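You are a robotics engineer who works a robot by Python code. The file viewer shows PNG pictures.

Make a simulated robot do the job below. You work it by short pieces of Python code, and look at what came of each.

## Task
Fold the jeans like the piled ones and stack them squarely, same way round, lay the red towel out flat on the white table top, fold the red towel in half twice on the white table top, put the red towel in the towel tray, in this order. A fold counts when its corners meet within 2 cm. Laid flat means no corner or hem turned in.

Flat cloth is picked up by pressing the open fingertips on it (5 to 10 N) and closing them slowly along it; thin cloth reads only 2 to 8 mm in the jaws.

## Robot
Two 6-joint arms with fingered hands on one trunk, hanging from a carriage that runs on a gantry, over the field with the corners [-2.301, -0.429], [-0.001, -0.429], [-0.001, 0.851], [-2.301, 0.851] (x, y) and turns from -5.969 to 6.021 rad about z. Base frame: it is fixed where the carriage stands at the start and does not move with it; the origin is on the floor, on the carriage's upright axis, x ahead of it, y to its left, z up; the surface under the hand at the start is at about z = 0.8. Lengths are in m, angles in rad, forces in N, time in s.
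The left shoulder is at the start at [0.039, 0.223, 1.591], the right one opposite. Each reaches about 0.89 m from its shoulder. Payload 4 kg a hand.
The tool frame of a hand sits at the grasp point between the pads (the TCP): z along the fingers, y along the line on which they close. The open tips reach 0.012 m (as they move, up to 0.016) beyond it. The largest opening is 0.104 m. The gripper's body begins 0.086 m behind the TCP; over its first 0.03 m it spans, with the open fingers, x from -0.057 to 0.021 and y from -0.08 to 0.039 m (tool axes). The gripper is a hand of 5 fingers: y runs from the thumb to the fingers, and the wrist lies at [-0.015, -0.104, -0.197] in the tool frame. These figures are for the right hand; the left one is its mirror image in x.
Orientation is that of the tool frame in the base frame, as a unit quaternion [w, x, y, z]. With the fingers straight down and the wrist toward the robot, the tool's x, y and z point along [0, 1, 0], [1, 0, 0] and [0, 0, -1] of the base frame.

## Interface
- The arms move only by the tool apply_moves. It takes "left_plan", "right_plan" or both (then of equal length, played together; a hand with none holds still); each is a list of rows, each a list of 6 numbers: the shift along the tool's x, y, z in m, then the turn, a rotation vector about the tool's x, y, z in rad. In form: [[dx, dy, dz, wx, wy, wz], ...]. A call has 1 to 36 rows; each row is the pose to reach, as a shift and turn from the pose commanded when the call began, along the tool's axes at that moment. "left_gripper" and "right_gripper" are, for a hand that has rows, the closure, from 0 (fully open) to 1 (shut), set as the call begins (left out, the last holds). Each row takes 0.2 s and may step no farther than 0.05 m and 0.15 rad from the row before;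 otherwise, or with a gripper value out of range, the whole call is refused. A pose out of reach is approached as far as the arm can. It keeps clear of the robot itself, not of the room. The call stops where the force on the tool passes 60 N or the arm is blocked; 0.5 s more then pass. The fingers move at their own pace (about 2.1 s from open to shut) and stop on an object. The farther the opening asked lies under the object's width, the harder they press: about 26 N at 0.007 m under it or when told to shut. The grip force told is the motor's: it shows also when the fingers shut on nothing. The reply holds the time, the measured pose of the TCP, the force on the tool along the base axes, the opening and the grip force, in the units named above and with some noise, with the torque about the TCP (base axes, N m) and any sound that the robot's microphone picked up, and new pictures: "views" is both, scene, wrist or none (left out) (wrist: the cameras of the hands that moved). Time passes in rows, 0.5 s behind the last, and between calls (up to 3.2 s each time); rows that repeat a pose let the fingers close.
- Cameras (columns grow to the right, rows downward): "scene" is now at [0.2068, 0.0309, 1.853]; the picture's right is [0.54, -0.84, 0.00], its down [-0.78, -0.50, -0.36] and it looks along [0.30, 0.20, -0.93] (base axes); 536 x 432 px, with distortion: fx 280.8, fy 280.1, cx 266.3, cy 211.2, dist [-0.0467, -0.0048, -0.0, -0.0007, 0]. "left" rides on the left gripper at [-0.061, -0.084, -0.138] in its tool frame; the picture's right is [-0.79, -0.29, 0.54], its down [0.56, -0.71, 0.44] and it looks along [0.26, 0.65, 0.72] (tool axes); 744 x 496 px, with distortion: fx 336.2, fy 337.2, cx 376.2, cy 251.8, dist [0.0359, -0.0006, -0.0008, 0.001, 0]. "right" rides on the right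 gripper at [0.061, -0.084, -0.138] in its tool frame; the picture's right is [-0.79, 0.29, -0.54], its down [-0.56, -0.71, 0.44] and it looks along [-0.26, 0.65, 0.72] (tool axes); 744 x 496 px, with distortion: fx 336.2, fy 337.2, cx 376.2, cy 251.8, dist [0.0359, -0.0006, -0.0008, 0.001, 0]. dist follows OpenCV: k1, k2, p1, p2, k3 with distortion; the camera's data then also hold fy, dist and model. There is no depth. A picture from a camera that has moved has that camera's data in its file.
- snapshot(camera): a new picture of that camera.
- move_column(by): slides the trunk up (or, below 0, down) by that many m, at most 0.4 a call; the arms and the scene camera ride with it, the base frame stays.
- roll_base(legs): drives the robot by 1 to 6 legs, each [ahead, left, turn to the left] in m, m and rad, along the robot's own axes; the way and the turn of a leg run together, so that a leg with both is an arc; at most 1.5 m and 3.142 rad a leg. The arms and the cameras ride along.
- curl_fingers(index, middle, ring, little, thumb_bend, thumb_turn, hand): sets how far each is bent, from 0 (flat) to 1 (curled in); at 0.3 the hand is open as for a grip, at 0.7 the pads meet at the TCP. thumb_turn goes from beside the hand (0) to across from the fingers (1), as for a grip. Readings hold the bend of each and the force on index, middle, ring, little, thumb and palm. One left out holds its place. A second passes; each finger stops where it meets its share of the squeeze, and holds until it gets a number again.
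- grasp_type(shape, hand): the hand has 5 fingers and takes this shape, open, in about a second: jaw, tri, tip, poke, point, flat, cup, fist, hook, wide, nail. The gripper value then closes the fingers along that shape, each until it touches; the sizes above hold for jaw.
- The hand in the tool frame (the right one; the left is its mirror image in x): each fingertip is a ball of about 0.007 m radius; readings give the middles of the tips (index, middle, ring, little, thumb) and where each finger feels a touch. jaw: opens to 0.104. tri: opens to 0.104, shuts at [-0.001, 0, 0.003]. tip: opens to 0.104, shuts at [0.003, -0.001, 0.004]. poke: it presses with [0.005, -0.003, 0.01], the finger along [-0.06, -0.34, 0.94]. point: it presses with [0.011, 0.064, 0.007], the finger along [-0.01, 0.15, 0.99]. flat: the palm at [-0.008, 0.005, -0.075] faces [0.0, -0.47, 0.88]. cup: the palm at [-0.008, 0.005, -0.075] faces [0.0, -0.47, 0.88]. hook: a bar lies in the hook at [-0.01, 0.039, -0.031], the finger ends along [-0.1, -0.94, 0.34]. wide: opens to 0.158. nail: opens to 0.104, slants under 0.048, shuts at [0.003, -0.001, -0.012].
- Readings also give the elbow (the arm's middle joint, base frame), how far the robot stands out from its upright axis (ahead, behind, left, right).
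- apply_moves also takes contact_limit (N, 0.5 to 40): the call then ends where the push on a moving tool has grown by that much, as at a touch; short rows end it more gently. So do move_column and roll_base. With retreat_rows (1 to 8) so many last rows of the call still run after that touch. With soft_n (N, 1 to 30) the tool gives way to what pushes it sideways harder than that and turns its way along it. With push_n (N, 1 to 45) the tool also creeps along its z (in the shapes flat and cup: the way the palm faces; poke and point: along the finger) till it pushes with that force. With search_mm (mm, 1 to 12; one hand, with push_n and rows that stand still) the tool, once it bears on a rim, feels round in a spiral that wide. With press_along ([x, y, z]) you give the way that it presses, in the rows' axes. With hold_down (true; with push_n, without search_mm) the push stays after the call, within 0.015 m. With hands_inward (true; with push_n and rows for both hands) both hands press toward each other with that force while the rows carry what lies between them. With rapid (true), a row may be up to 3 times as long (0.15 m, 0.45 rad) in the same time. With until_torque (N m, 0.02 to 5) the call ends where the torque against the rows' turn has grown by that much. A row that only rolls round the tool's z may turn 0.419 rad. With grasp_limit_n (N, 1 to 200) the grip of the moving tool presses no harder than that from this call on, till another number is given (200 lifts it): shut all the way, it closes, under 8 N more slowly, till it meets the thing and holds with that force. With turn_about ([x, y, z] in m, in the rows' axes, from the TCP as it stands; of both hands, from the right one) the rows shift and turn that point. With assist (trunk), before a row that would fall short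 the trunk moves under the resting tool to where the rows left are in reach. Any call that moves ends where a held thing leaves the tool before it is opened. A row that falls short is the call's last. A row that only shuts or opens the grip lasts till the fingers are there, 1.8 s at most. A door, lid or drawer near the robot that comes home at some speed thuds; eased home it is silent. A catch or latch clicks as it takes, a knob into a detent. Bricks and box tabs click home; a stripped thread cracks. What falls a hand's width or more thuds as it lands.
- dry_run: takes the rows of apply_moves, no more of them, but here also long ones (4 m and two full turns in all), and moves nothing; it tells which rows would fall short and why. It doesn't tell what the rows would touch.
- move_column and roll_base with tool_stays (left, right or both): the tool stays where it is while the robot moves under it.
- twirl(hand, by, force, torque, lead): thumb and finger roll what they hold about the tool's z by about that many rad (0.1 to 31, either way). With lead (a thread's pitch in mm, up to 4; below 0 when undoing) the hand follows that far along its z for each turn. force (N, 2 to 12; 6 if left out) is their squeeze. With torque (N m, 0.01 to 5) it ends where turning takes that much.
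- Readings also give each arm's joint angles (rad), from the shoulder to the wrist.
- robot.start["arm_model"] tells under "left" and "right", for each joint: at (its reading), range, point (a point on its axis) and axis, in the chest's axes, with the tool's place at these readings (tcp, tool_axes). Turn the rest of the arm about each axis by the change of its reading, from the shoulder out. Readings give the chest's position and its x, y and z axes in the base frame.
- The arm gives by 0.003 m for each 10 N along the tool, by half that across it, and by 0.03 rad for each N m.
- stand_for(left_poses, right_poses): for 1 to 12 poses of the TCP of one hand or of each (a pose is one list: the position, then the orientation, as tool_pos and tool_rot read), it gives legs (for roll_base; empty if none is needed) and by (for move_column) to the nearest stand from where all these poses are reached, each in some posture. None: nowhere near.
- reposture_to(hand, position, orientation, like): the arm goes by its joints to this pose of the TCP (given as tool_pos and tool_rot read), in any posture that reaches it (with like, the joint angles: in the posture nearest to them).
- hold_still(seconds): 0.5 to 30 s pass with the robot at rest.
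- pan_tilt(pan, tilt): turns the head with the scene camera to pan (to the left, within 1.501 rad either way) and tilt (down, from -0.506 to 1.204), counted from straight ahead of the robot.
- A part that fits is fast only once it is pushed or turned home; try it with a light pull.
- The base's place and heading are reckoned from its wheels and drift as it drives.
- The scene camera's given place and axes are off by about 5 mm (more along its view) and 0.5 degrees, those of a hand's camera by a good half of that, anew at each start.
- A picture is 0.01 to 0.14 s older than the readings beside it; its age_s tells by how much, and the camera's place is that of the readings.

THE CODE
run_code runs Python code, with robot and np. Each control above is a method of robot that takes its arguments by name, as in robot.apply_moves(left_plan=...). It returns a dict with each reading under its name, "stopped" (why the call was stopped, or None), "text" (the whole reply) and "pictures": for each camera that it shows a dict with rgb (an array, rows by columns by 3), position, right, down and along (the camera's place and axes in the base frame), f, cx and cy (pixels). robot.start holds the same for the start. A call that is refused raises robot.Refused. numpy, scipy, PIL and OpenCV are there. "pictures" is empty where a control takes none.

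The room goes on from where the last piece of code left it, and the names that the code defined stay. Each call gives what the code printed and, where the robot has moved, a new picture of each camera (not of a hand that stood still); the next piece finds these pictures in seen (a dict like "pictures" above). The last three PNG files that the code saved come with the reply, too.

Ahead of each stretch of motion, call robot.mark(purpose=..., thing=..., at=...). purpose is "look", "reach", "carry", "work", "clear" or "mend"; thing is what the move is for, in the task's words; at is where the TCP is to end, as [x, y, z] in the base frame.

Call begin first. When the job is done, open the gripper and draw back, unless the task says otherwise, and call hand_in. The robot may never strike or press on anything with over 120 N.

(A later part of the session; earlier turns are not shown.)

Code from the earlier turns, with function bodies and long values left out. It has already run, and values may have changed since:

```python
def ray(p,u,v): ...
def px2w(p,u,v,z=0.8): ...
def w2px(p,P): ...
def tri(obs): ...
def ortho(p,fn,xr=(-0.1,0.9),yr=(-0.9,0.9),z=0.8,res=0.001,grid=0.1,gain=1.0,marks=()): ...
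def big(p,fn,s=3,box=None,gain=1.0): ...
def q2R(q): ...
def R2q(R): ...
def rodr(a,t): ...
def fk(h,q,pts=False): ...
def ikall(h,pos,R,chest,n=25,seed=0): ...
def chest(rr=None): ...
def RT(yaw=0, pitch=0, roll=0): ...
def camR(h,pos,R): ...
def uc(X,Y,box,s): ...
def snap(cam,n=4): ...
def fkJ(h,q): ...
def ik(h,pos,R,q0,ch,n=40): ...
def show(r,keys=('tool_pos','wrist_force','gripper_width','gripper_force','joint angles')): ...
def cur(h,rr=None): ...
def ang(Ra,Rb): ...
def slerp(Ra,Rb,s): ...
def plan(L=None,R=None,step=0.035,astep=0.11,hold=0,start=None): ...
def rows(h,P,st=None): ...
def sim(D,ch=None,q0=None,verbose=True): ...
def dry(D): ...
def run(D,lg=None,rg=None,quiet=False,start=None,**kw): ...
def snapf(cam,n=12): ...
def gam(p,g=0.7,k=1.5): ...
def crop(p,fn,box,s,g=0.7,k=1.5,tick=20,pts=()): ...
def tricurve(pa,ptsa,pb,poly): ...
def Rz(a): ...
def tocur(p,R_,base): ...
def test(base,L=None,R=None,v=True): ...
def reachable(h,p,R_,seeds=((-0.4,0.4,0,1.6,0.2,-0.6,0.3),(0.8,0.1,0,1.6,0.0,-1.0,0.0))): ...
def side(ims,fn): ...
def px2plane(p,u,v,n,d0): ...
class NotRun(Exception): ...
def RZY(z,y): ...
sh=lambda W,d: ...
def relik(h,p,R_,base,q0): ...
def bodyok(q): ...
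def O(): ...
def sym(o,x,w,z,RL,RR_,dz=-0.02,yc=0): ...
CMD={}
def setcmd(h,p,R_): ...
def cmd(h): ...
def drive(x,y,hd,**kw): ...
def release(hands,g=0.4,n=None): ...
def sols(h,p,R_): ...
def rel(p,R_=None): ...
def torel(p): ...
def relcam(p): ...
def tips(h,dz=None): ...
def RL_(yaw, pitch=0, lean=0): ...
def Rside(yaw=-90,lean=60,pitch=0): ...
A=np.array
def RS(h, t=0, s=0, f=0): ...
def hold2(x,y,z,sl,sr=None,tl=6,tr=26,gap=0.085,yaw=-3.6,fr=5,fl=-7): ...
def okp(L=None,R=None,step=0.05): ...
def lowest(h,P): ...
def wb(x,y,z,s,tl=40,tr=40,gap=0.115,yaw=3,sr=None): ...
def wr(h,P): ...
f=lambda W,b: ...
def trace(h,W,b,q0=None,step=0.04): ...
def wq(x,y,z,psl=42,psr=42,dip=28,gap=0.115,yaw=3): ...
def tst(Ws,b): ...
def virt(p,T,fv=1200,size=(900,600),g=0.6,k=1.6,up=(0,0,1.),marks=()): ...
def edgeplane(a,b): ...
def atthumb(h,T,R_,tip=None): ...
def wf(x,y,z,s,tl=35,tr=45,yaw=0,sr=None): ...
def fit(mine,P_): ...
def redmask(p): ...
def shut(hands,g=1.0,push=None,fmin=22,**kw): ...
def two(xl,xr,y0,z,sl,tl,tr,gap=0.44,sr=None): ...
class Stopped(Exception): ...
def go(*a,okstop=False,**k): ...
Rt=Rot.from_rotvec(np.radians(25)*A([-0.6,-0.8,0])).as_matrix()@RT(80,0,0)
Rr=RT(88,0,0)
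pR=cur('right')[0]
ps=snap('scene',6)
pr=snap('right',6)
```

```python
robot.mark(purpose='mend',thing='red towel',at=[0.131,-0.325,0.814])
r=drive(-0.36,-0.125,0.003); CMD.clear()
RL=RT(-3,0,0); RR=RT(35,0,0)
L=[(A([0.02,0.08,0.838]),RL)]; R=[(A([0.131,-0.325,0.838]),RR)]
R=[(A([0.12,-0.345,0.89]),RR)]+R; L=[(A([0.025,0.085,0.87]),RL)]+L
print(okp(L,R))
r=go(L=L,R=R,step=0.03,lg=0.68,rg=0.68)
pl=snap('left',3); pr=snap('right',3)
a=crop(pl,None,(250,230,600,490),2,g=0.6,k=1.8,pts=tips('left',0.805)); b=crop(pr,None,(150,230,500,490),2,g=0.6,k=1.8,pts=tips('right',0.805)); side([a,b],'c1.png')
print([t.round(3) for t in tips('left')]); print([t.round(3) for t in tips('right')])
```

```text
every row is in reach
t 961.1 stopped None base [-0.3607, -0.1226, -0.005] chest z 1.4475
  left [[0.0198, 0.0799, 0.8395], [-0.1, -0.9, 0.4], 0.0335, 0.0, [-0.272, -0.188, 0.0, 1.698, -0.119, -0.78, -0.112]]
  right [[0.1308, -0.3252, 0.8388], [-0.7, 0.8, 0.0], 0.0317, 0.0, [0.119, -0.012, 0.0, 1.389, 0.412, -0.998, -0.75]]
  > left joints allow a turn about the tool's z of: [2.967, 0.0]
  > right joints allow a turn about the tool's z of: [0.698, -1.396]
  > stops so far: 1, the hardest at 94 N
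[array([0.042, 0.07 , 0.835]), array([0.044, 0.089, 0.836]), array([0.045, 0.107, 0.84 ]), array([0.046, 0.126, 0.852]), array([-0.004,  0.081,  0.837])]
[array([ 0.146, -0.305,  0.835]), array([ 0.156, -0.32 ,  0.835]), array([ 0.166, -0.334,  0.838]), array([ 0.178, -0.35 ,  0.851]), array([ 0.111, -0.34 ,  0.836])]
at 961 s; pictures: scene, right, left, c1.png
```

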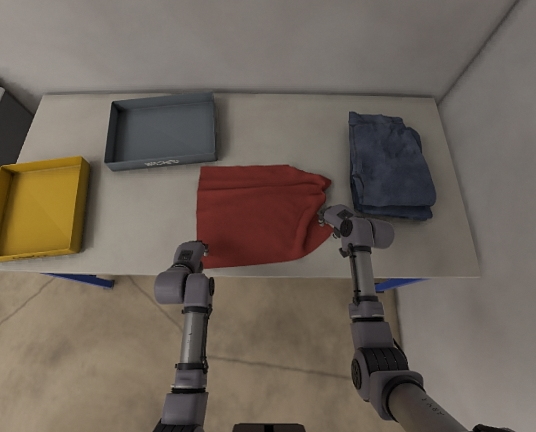

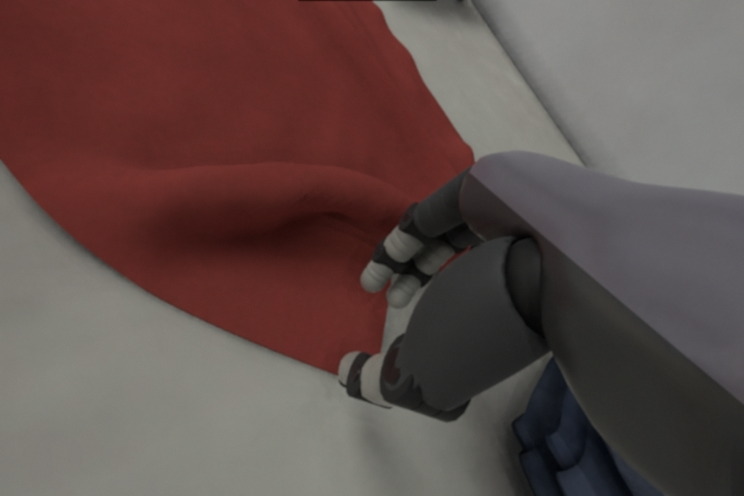

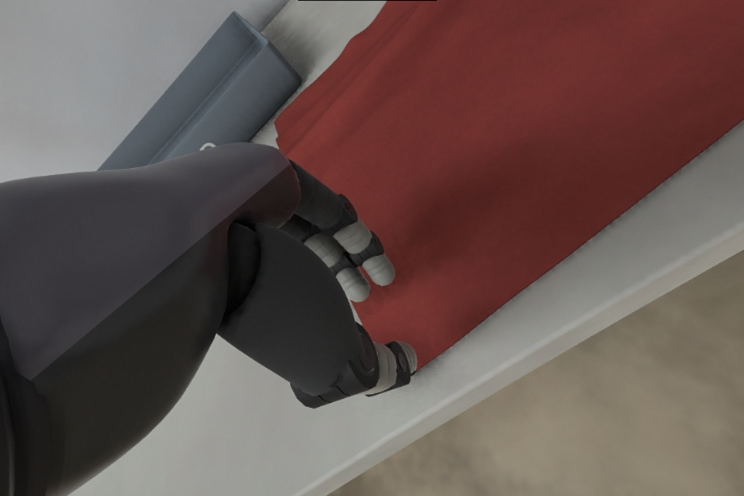

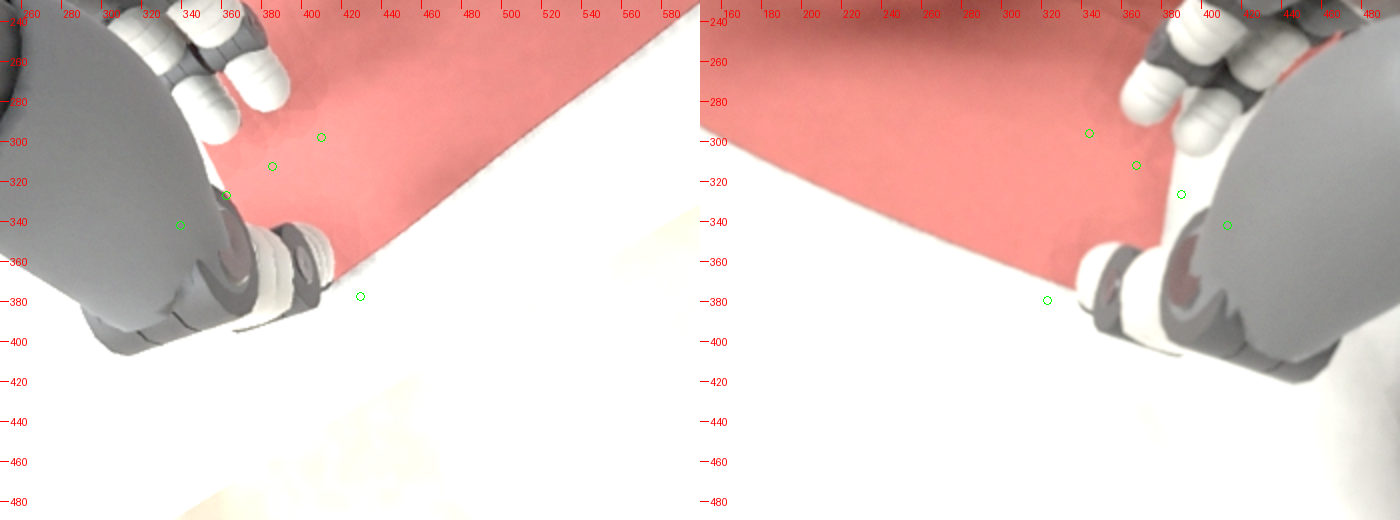

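```python
pa=list(RL.T@A([0,0,-1.]))
r=go(L=[(A([0.015,0.08,0.816]),RL)],R=[(A([0.126,-0.328,0.816]),RR)],step=0.012)
pL=cur('left')[0]; pR=cur('right')[0]
r=go(L=[(pL,RL)],R=[(pR,RR)],hold=3,push_n=7,press_along=pa)
r=shut(['left','right'],push=7,grasp_limit_n=15,fmin=12); show(r); CMD.clear()
pl0=snap('left',2); pr0=snap('right',2)
pL=cur('left')[0]; pR=cur('right')[0]
r=go(L=[(pL+A([0,0,0.05]),RL)],R=[(pR+A([-0.02,-0.005,0.05]),RT(25,0,0))],step=0.012,hold=1)
pl=snap('left',3); pr=snap('right',3)
a=crop(pl0,None,(290,240,500,420),3,g=0.6,k=1.8); b=crop(pr0,None,(250,240,460,420),3,g=0.6,k=1.8); side([a,b],'c0.png')
a=crop(pl,None,(290,240,500,420),3,g=0.6,k=1.8); b=crop(pr,None,(250,240,460,420),3,g=0.6,k=1.8); side([a,b],'c1.png')
```

```text
t 961.9 stopped None base [-0.3607, -0.1226, -0.005] chest z 1.4475
  left [[0.0143, 0.0792, 0.8159], [-0.4, 0.4, -0.2], 0.0335, 0.0, [-0.269, -0.178, 0.0, 1.62, -0.119, -0.705, -0.098]]
  right [[0.1263, -0.3274, 0.8166], [-0.2, -0.3, -0.2], 0.0317, 0.0, [0.122, -0.003, 0.0, 1.321, 0.44, -0.939, -0.785]]
  > left joints allow a turn about the tool's z of: [2.967, 0.0]
  > right joints allow a turn about the tool's z of: [0.873, -1.222]
  > stops so far: 1, the hardest at 94 N
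t 963.2 stopped None base [-0.3607, -0.1226, -0.005] chest z 1.4476
  left [[0.014, 0.0785, 0.812], [-1.4, -0.5, 7.9], 0.0332, 0.1, [-0.269, -0.178, 0.0, 1.604, -0.119, -0.684, -0.094]]
  right [[0.1282, -0.3257, 0.8113], [-0.4, 1.8, 8.3], 0.0329, 0.1, [0.129, -0.003, 0.0, 1.295, 0.449, -0.922, -0.796]]
  > left joints allow a turn about the tool's z of: [2.967, 0.0]
  > right joints allow a turn about the tool's z of: [0.873, -1.222]
  > stops so far: 1, the hardest at 94 N
t 965.3 stopped None base [-0.3607, -0.1226, -0.005] chest z 1.4475
  left [[0.0152, 0.079, 0.8126], [-0.3, -0.3, 6.7], 0.0001, 15.2, [-0.269, -0.18, 0.0, 1.607, -0.12, -0.693, -0.094]]
  right [[0.1289, -0.3274, 0.8126], [0.8, 0.9, 6.5], 0.0, 14.4, [0.129, -0.003, 0.0, 1.297, 0.445, -0.922, -0.796]]
  > left joints allow a turn about the tool's z of: [2.967, 0.0]
  > right joints allow a turn about the tool's z of: [0.873, -1.222]
  > stops so far: 1, the hardest at 94 N
 sim left n 6 maxdq 0.04 end [-0.3  -0.21  0.    1.8  -0.12 -0.86 -0.13] min|q5| 0.73 bad []
 sim right n 6 maxdq 0.07 end [ 0.   -0.04  0.    1.58  0.27 -1.01 -0.52] min|q5| 0.94 bad []
Traceback (most recent call last):
  File "code295", line 9, in <module>
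    r=go(L=[(pL+A([0,0,0.05]),RL)],R=[(pR+A([-0.02,-0.005,0.05]),RT(25,0,0))],step=0.012,hold=1)
  File "code283", line 5, in go
    r=_go(*a,**k)
  File "code79", line 15, in go
    sim(D); raise NotRun(d.split('\n')[0][:500])
            ^^^^^^^^^^^^^^^^^^^^^^^^^^^^^^^^^^^^
NotRun: left hand would fall short: row 4, 5, 6 (row 4: the arm would meet the robot's body; short by 0.01 m and 0.0 rad; the last pose is in reach with the trunk moved by 0.05 m; with assist the robot looks for a place from which the rows are in reach)
at 965 s; pictures: scene, right, left
```

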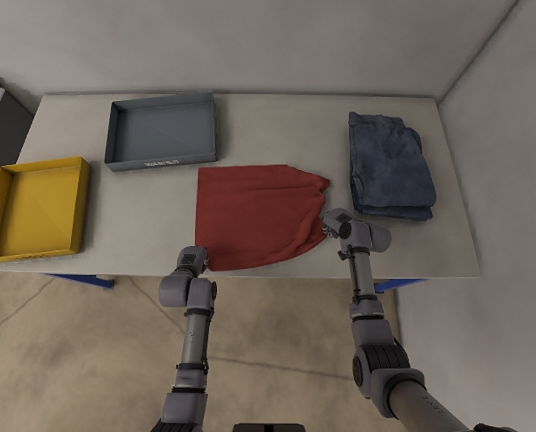

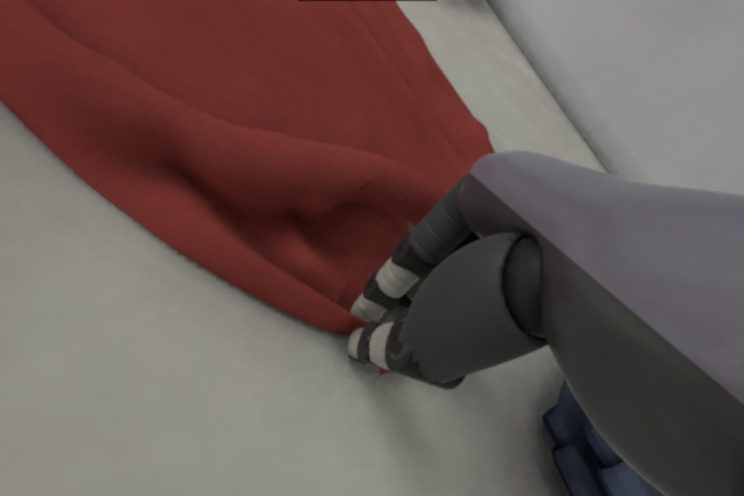

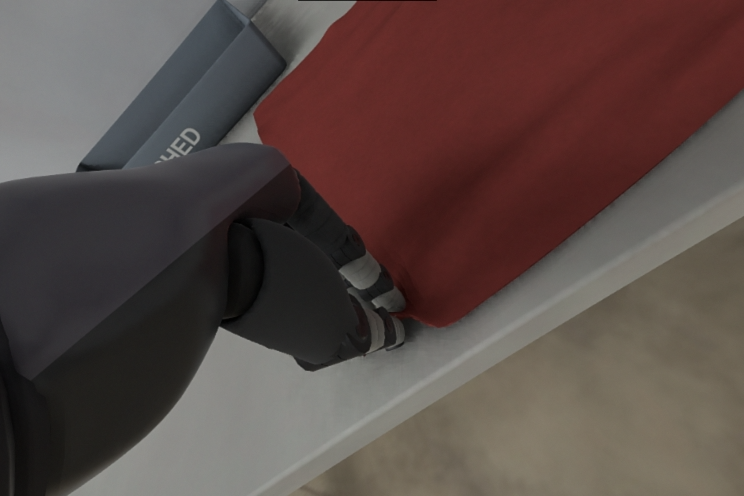

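```python
pL=cur('left')[0]; pR=cur('right')[0]
L=[(pL+A([0.01,0.012,0.035]),RT(-8,0,-3)),(A([0.04,0.11,0.90]),RT(-8,0,-12))]; R=[(pR+A([-0.012,-0.002,0.035]),RT(28,0,3)),(A([0.08,-0.33,0.90]),RT(12,0,10))]
print(wr('left',L[-1]),wr('right',R[-1])); print(okp(L,R))
```

```text
[-0.055  0.18   1.09 ] [-0.012 -0.4    1.091]
every row is in reach
at 965 s; pictures: scene
```

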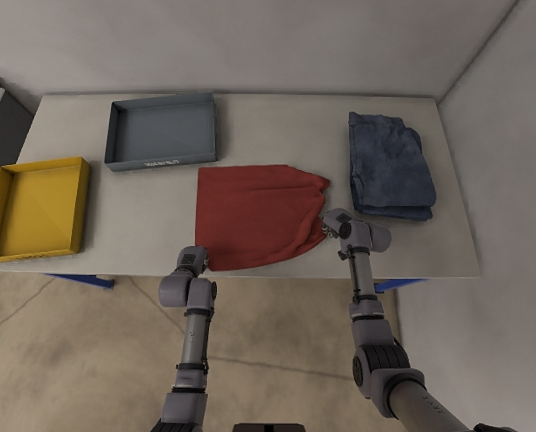

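```python
r=go(L=L,R=R,step=[0.012,0.02],hold=1)
pl=snap('left',3); pr=snap('right',3); ps=snap('scene',3)
a=crop(pl,None,(290,240,500,420),3,g=0.6,k=1.8); b=crop(pr,None,(250,240,460,420),3,g=0.6,k=1.8); side([a,b],'c1.png')
```

```text
t 967.4 stopped None base [-0.3607, -0.1226, -0.005] chest z 1.4475
  left [[0.0373, 0.1094, 0.898], [-0.2, -0.7, 0.0], 0.0001, 14.9, [-0.234, 0.065, 0.0, 1.895, 0.335, -1.044, -0.106]]
  right [[0.0786, -0.3286, 0.8974], [-1.3, 0.6, 0.5], 0.0, 15.1, [-0.101, -0.017, 0.0, 1.782, 0.288, -1.084, -0.211]]
  > left joints allow a turn about the tool's z of: [1.92, -0.698]
  > right joints allow a turn about the tool's z of: [0.524, -2.094]
  > stops so far: 1, the hardest at 94 N
at 968 s; pictures: scene, right, left, c1.png
```

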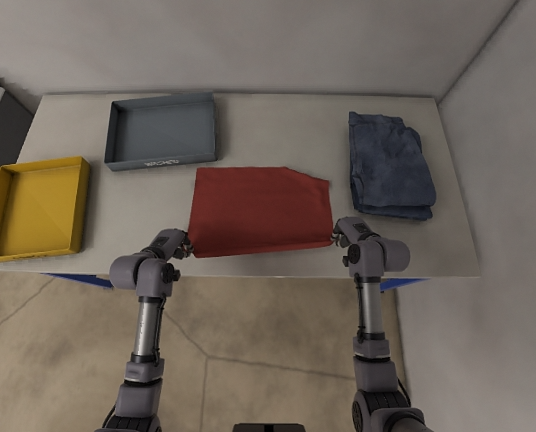

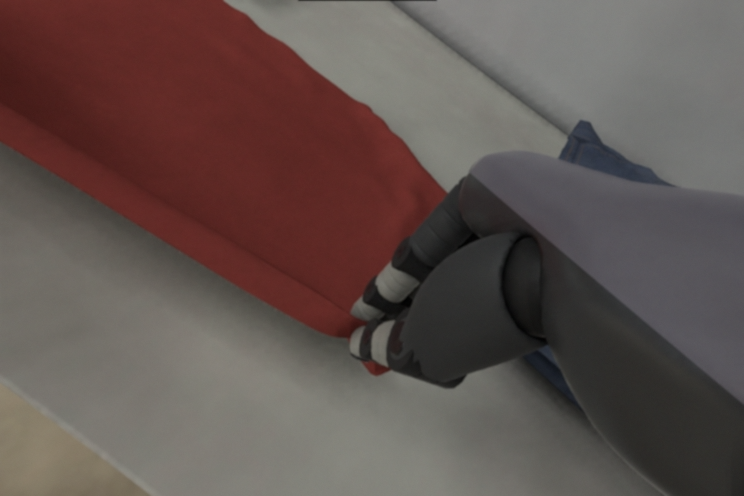

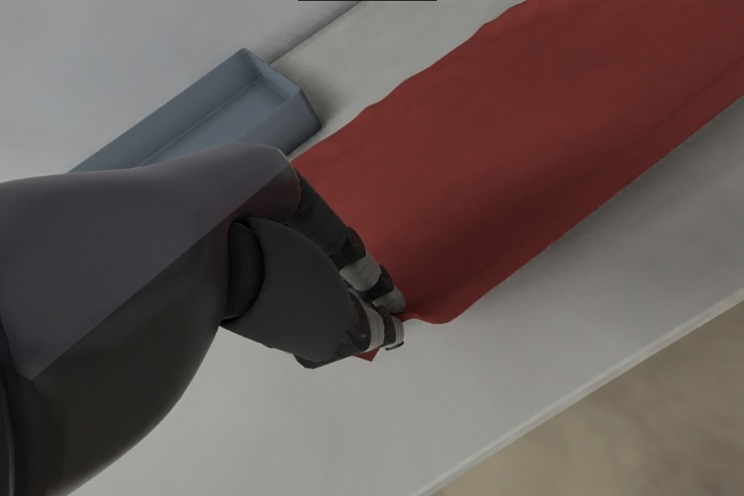

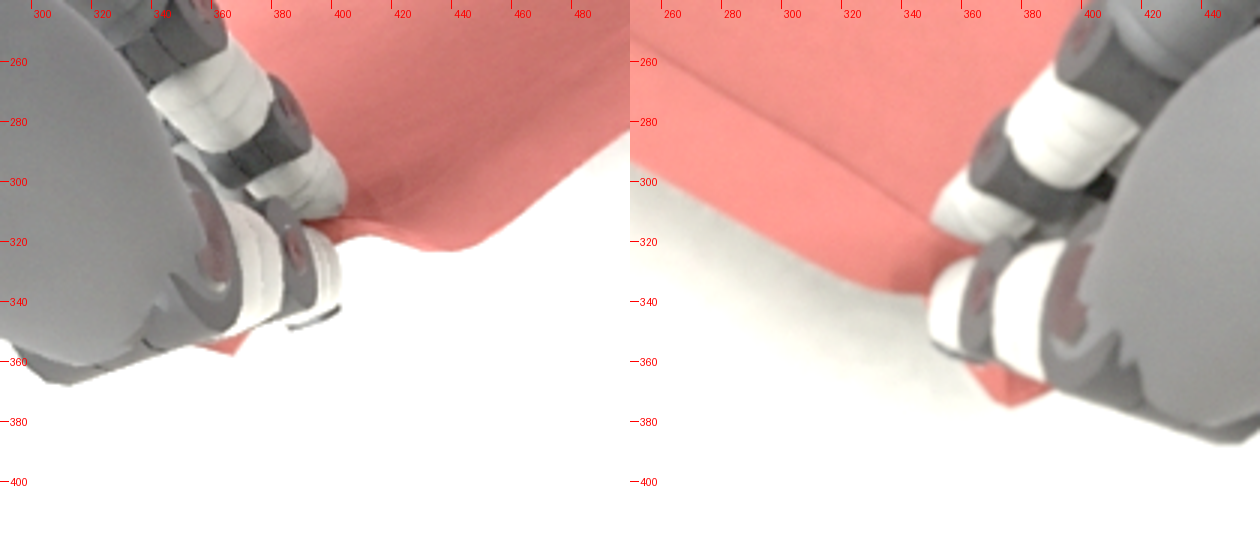

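```python
robot.mark(purpose='work',thing='red towel',at=[-0.07,0.105,0.97])
y0=-0.115
def two(x,z,s,t=72,gap=0.446,dx=0.0,y0=-0.115):
    return (A([x+dx,y0+gap/2,z]),RS('left',t,s,0)),(A([x-dx,y0-gap/2,z]),RS('right',t,s,0))
w=two(0.06,1.12,0,t=68)
print(okp([w[0]],[w[1]]))
r=go(L=[w[0]],R=[w[1]],step=0.035)
r=drive(-0.51,-0.115,0.0); CMD.clear()
w=two(-0.075,0.97,10,t=72)
r=go(L=[w[0]],R=[w[1]],step=0.03,hold=1)
ps=snap('scene',3); pl=snap('left',2); pr=snap('right',2)
crop(ps,'c1.png',(130,190,400,330),4.2,tick=10)
```

```text
every row is in reach
t 969.6 stopped None base [-0.3607, -0.1226, -0.005] chest z 1.4475
  left [[0.059, 0.1074, 1.1181], [-0.3, -2.1, -0.2], 0.0001, 15.3, [-0.054, 0.26, 0.0, 2.4, 0.487, -1.585, 0.445]]
  right [[0.0593, -0.3375, 1.1163], [0.6, 1.6, -0.4], 0.0, 15.0, [-0.038, 0.157, 0.0, 2.396, 0.419, -1.628, 0.384]]
  > left joints allow a turn about the tool's z of: [1.92, -0.524]
  > right joints allow a turn about the tool's z of: [0.349, -1.92]
  > stops so far: 1, the hardest at 94 N
t 973.2 stopped None base [-0.5128, -0.1112, 0.005] chest z 1.4478
  left [[-0.0754, 0.1062, 0.9696], [0.9, -1.4, -0.1], 0.0001, 14.8, [-0.033, 0.045, 0.0, 1.958, 0.291, -1.428, 0.171]]
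  right [[-0.0757, -0.3375, 0.9697], [0.1, 1.0, -0.5], 0.0, 14.8, [-0.038, 0.065, 0.0, 1.963, 0.305, -1.428, 0.185]]
  > left joints allow a turn about the tool's z of: [1.92, -0.698]
  > right joints allow a turn about the tool's z of: [0.698, -1.92]
  > stops so far: 1, the hardest at 94 N
at 973 s; pictures: scene, right, left, c1.png
```

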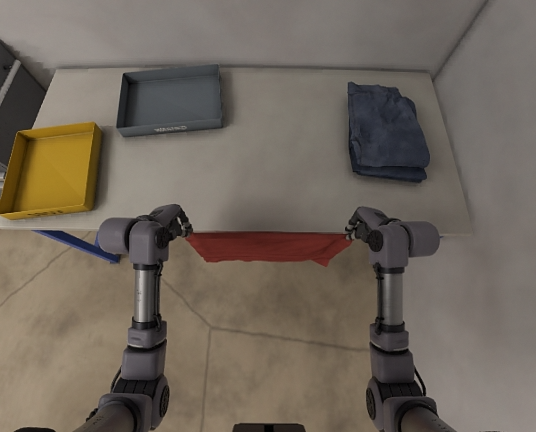

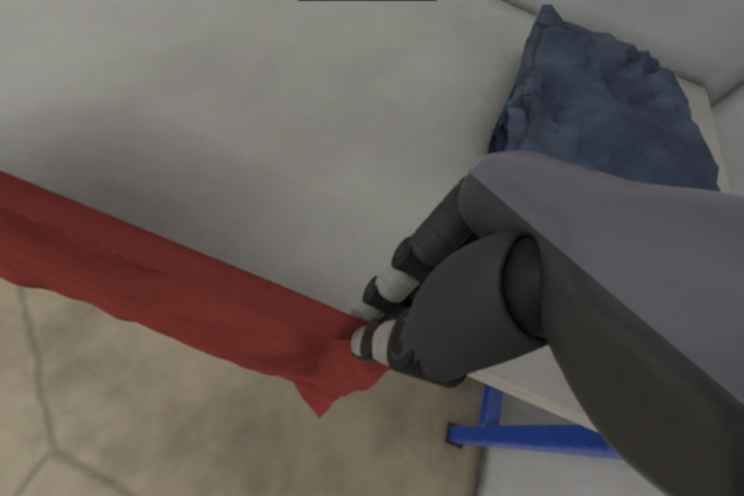

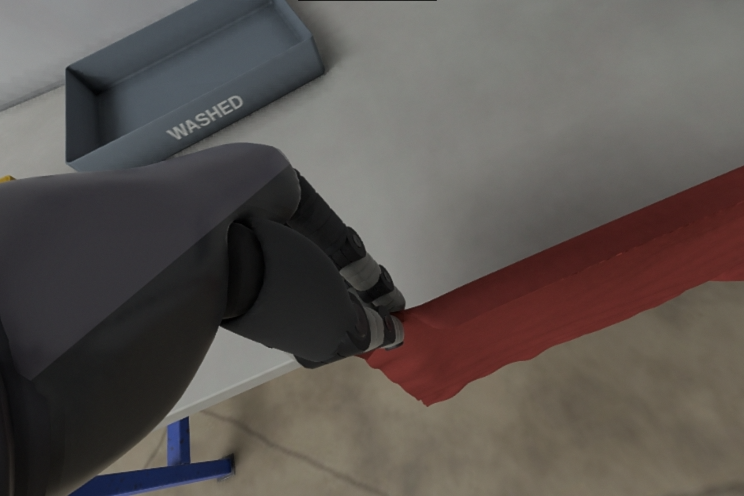

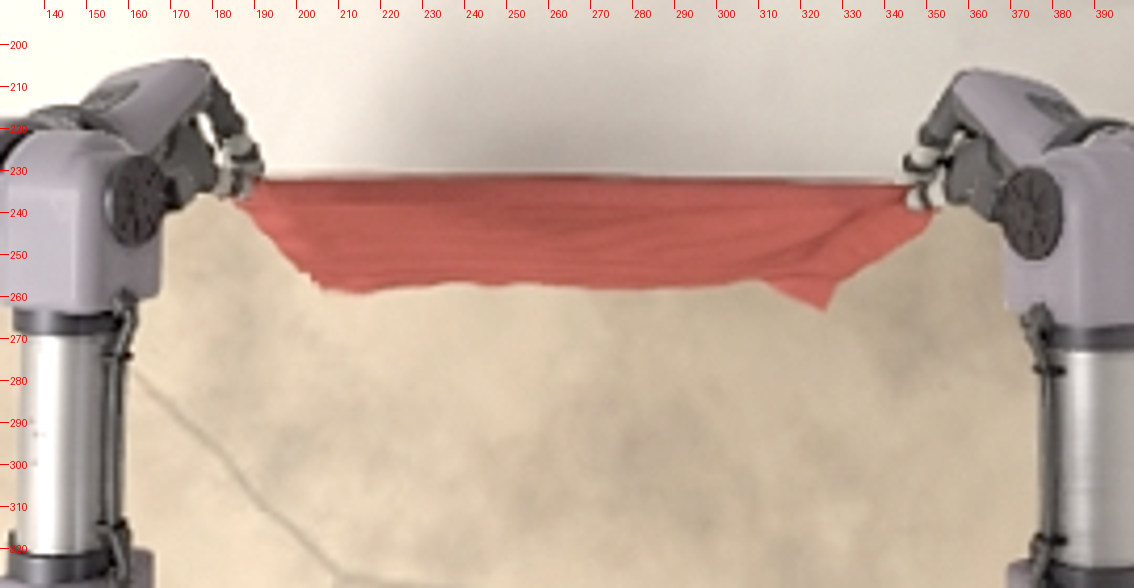

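```python
pl=snap('left',8); pr=snap('right',8)
crop(pl,'l.png',(330,170,744,430),2.9,g=0.55,k=1.8); crop(pr,'r.png',(0,170,414,430),2.9,g=0.55,k=1.8)
```

```text
at 977 s; pictures: l.png, r.png
```

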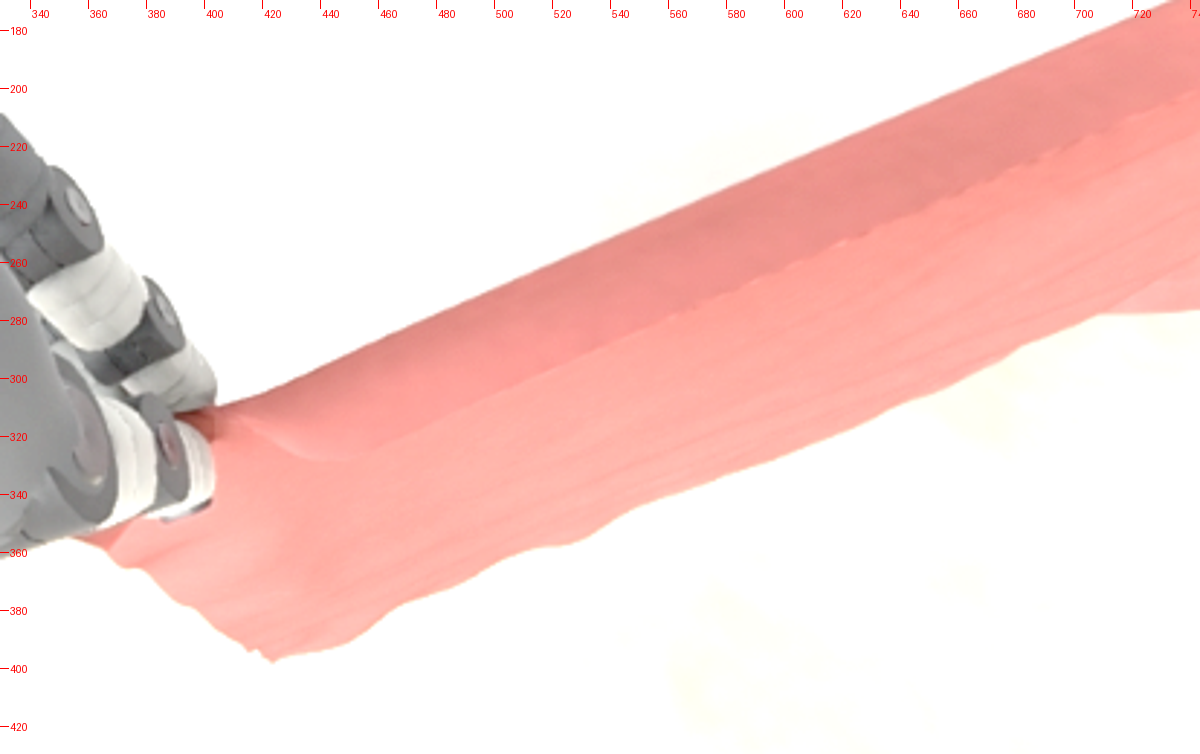

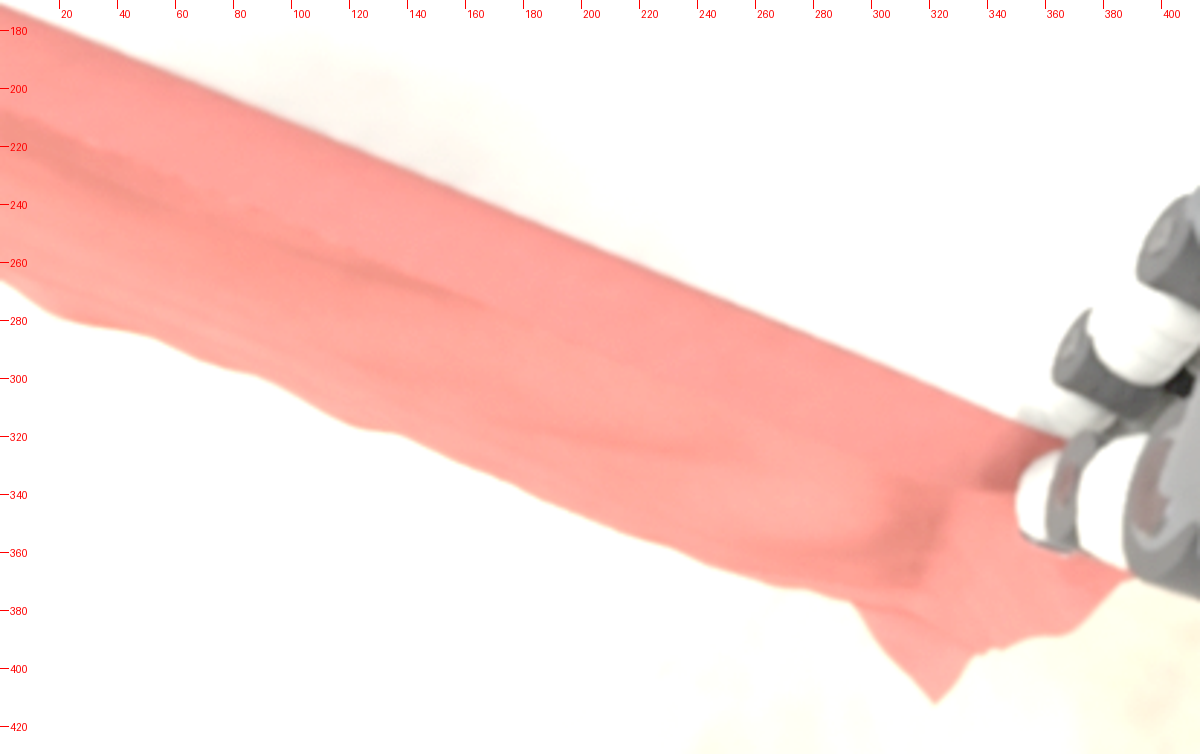

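```python
robot.mark(purpose='work',thing='red towel',at=[0.32,0.10,0.87])
w=two(-0.01,0.885,35,t=72,gap=0.428)
r=go(L=[w[0]],R=[w[1]],step=0.025)
r=drive(-0.205,-0.111,0.005); CMD.clear(); show(r)
ps=snap('scene',3); pl=snap('left',3); pr=snap('right',3)
ortho(gam(ps,0.6,1.5),'o.png',xr=(-0.1,0.5),yr=(-0.5,0.4),z=0.803,res=0.0008,grid=0.05)
```

```text
t 978.8 stopped None base [-0.5128, -0.1112, 0.005] chest z 1.4479
  left [[-0.0097, 0.0983, 0.8848], [1.2, 0.0, -0.1], 0.0001, 14.6, [0.445, 0.003, 0.0, 1.091, 0.251, -1.487, 0.164]]
  right [[-0.0086, -0.3286, 0.8846], [-0.3, 0.2, 0.1], 0.0, 14.8, [0.44, 0.017, 0.0, 1.101, 0.269, -1.492, 0.166]]
  > left joints allow a turn about the tool's z of: [0.873, -1.222]
  > right joints allow a turn about the tool's z of: [1.222, -0.873]
  > stops so far: 1, the hardest at 94 N
t 981.1 stopped None base [-0.2053, -0.1141, 0.003] chest z 1.4475
  left [[0.2941, 0.0989, 0.8836], [-0.2, 0.1, -0.7], 0.0001, 15.1, [0.438, 0.003, 0.0, 1.103, 0.25, -1.484, 0.164]]
  right [[0.2953, -0.3288, 0.8852], [0.5, 0.6, -1.2], 0.0, 14.4, [0.435, 0.016, 0.0, 1.108, 0.267, -1.491, 0.166]]
  > stops so far: 1, the hardest at 94 N
at 981 s; pictures: scene, right, left, o.png
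```

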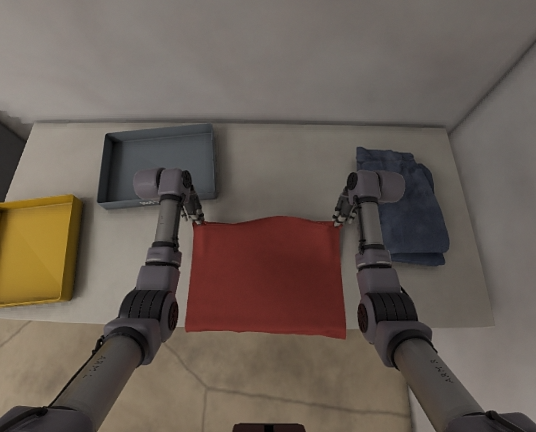

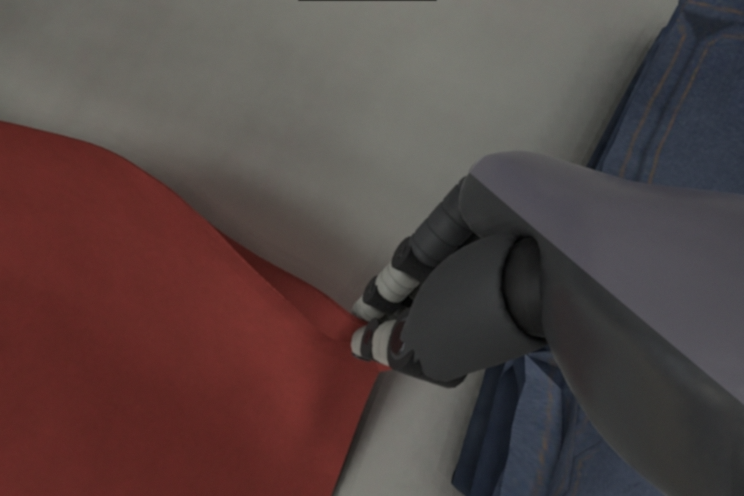

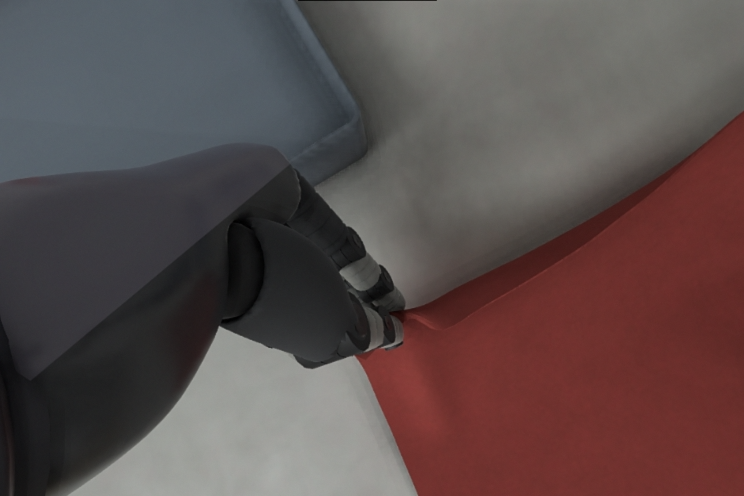

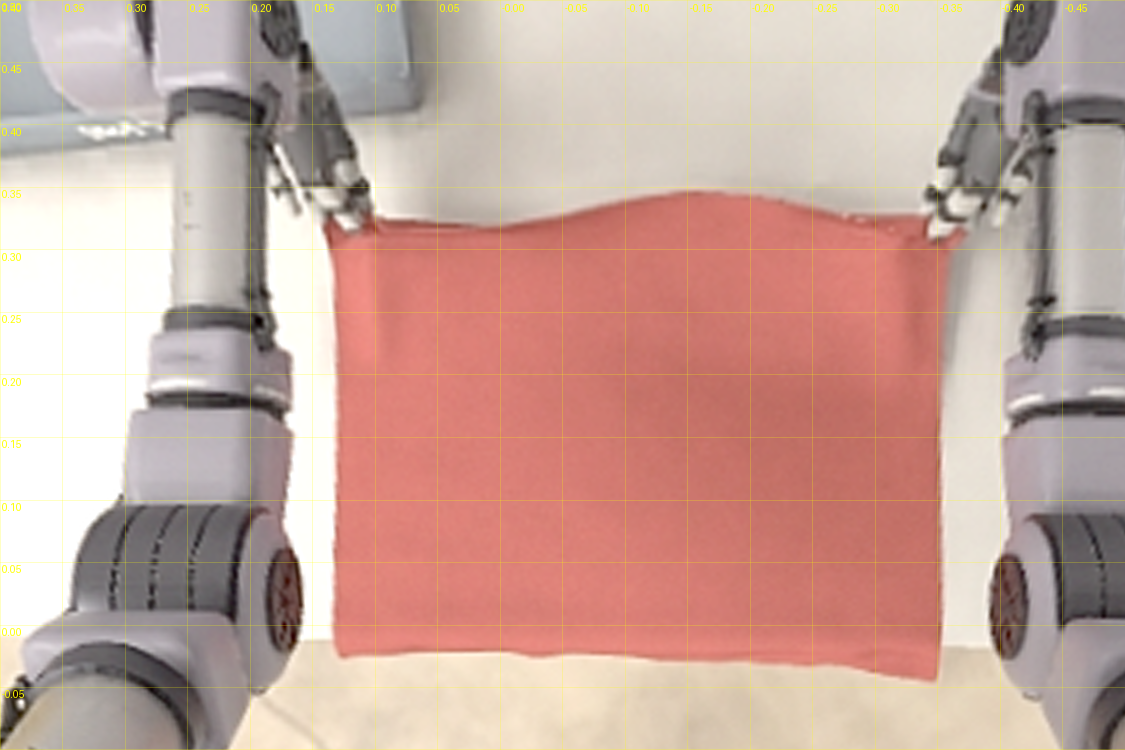

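```python
L=[(A([0.342,0.099,0.87]),RS('left',72,26,0))]; R=[(A([0.348,-0.329,0.865]),RS('right',72,32,0))]
print(okp(L,R))
```

```text
every row is in reach
at 982 s; pictures: scene
```

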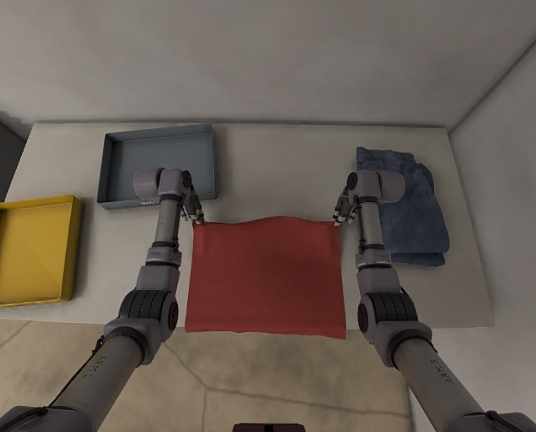

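```python
r=drive(-0.162,-0.1141,0.003); CMD.clear()
L=[(A([0.343,0.099,0.862]),RS('left',72,26,0))]; R=[(A([0.352,-0.329,0.85]),RS('right',72,32,0))]
r=go(L=L,R=R,step=0.012)
ps=snap('scene',3); pl=snap('left',3); pr=snap('right',3)
ortho(gam(ps,0.6,1.5),'o.png',xr=(-0.1,0.5),yr=(-0.5,0.4),z=0.803,res=0.0008,grid=0.05)
```

```text
t 985.1 stopped None base [-0.1637, -0.1129, 0.007] chest z 1.4482
  left [[0.3428, 0.1006, 0.8604], [-0.2, -1.0, 0.1], 0.0001, 14.3, [0.36, 0.009, 0.0, 1.15, 0.272, -1.309, 0.113]]
  right [[0.3516, -0.3283, 0.85], [1.0, 0.1, 0.4], 0.0, 14.8, [0.476, 0.016, 0.0, 0.93, 0.269, -1.304, 0.122]]
  > left joints allow a turn about the tool's z of: [0.873, -1.396]
  > right joints allow a turn about the tool's z of: [1.047, -0.524]
  > stops so far: 1, the hardest at 94 N
at 985 s; pictures: scene, right, left, o.png
```

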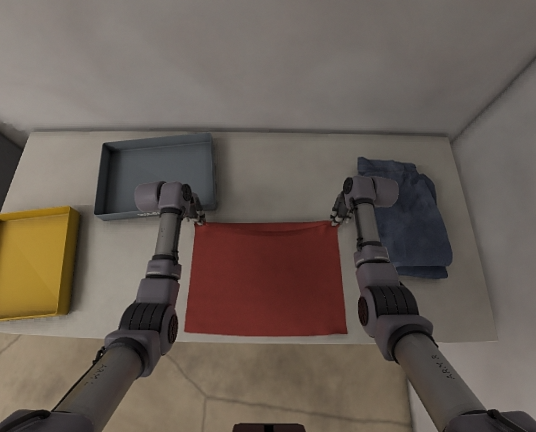

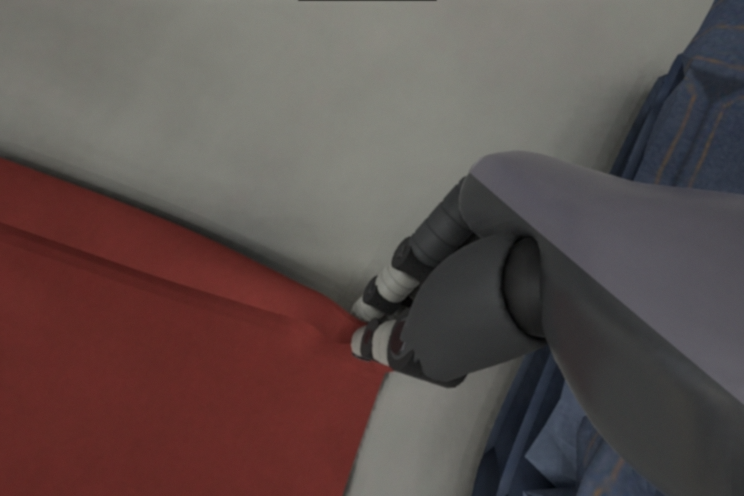

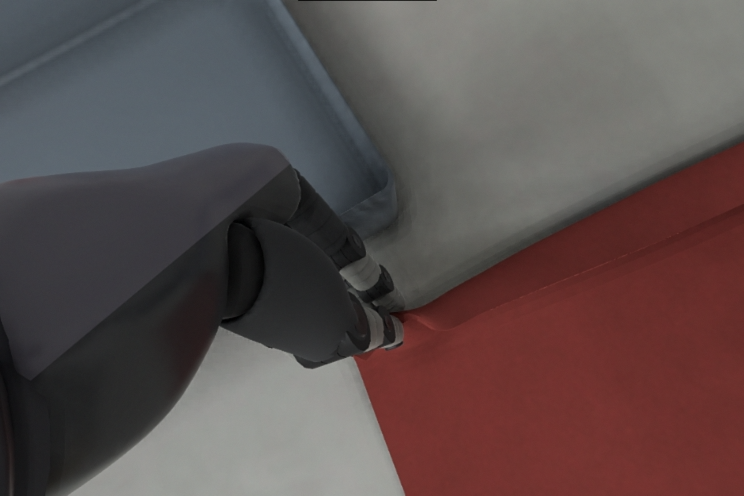

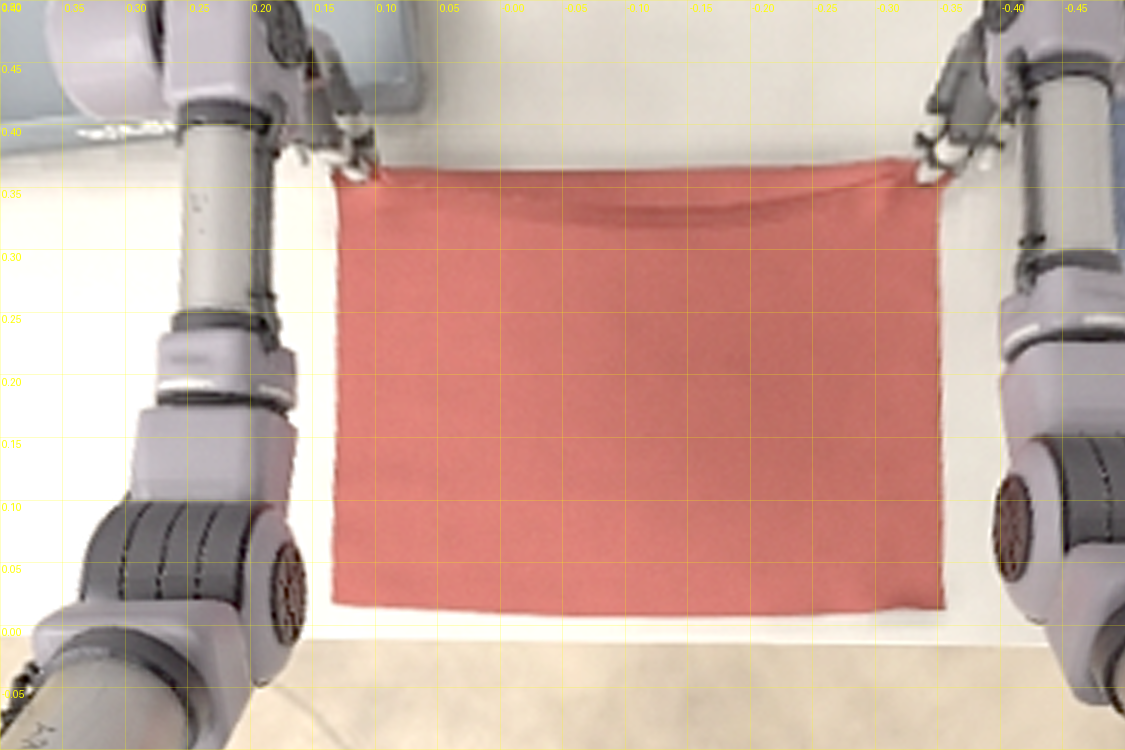

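```python
L=[(A([0.346,0.101,0.842]),RS('left',74,18,0))]; R=[(A([0.365,-0.331,0.83]),RS('right',76,28,0))]
print(lowest('left',L[0]).min(),lowest('right',R[0]).min())
r=go(L=L,R=R,step=0.01,contact_limit=4,okstop=True)
robot.mark(purpose='clear',thing='red towel',at=[0.30,0.15,0.95])
r=release(['left','right'],g=0.8,n=3)
pL,RL=cur('left'); pR,RR=cur('right')
L=[(pL+A([0,0.01,0.035]),RL),(A([0.29,0.15,0.95]),RS('left',70,0,0))]; R=[(pR+A([0.012,-0.005,0.035]),RR),(A([0.30,-0.35,0.96]),RS('right',70,0,0))]
r=go(L=L,R=R,step=[0.012,0.03])
ps=snap('scene',4); pl=snap('left',4); pr=snap('right',4)
ortho(gam(ps,0.6,1.5),'o.png',xr=(-0.1,0.5),yr=(-0.5,0.4),z=0.803,res=0.0008,grid=0.05)
```

```text
0.824 0.812
t 989.6 stopped stopped in row 2 (left hand): the force on the tool changed by as much as was asked; the commanded pose now lies on the row's line, as far along as the tool got base [-0.1637, -0.1129, 0.007] chest z 1.4482
  left [[0.3445, 0.0997, 0.8586], [-0.1, 0.0, 0.1], 0.0001, 12.9, [0.335, 0.003, 0.0, 1.18, 0.255, -1.276, 0.108]]
  right [[0.3531, -0.3288, 0.8455], [0.3, -1.1, -0.3], 0.0, 15.2, [0.478, 0.01, 0.0, 0.918, 0.253, -1.281, 0.112]]
  > left joints allow a turn about the tool's z of: [0.873, -1.396]
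  > right joints allow a turn about the tool's z of: [1.047, -0.524]
  > stops so far: 1, the hardest at 94 N
  > stopped in row 2 (left hand): the force on the tool changed by as much as was asked; the commanded pose now lies on the row's line, as far along as the tool got
t 993.3 stopped None base [-0.1637, -0.1129, 0.007] chest z 1.448
  left [[0.2897, 0.1504, 0.9494], [0.1, -0.1, 0.3], 0.0221, 0.1, [-0.098, 0.225, 0.0, 1.887, 0.496, -1.114, 0.145]]
  right [[0.3, -0.3495, 0.9617], [-0.1, -0.6, 0.5], 0.0214, 0.1, [-0.073, 0.134, 0.0, 1.915, 0.407, -1.166, 0.14]]
  > left joints allow a turn about the tool's z of: [2.094, -1.92]
  > right joints allow a turn about the tool's z of: [1.222, -2.094]
  > stops so far: 1, the hardest at 94 N
at 993 s; pictures: scene, right, left, o.png
```

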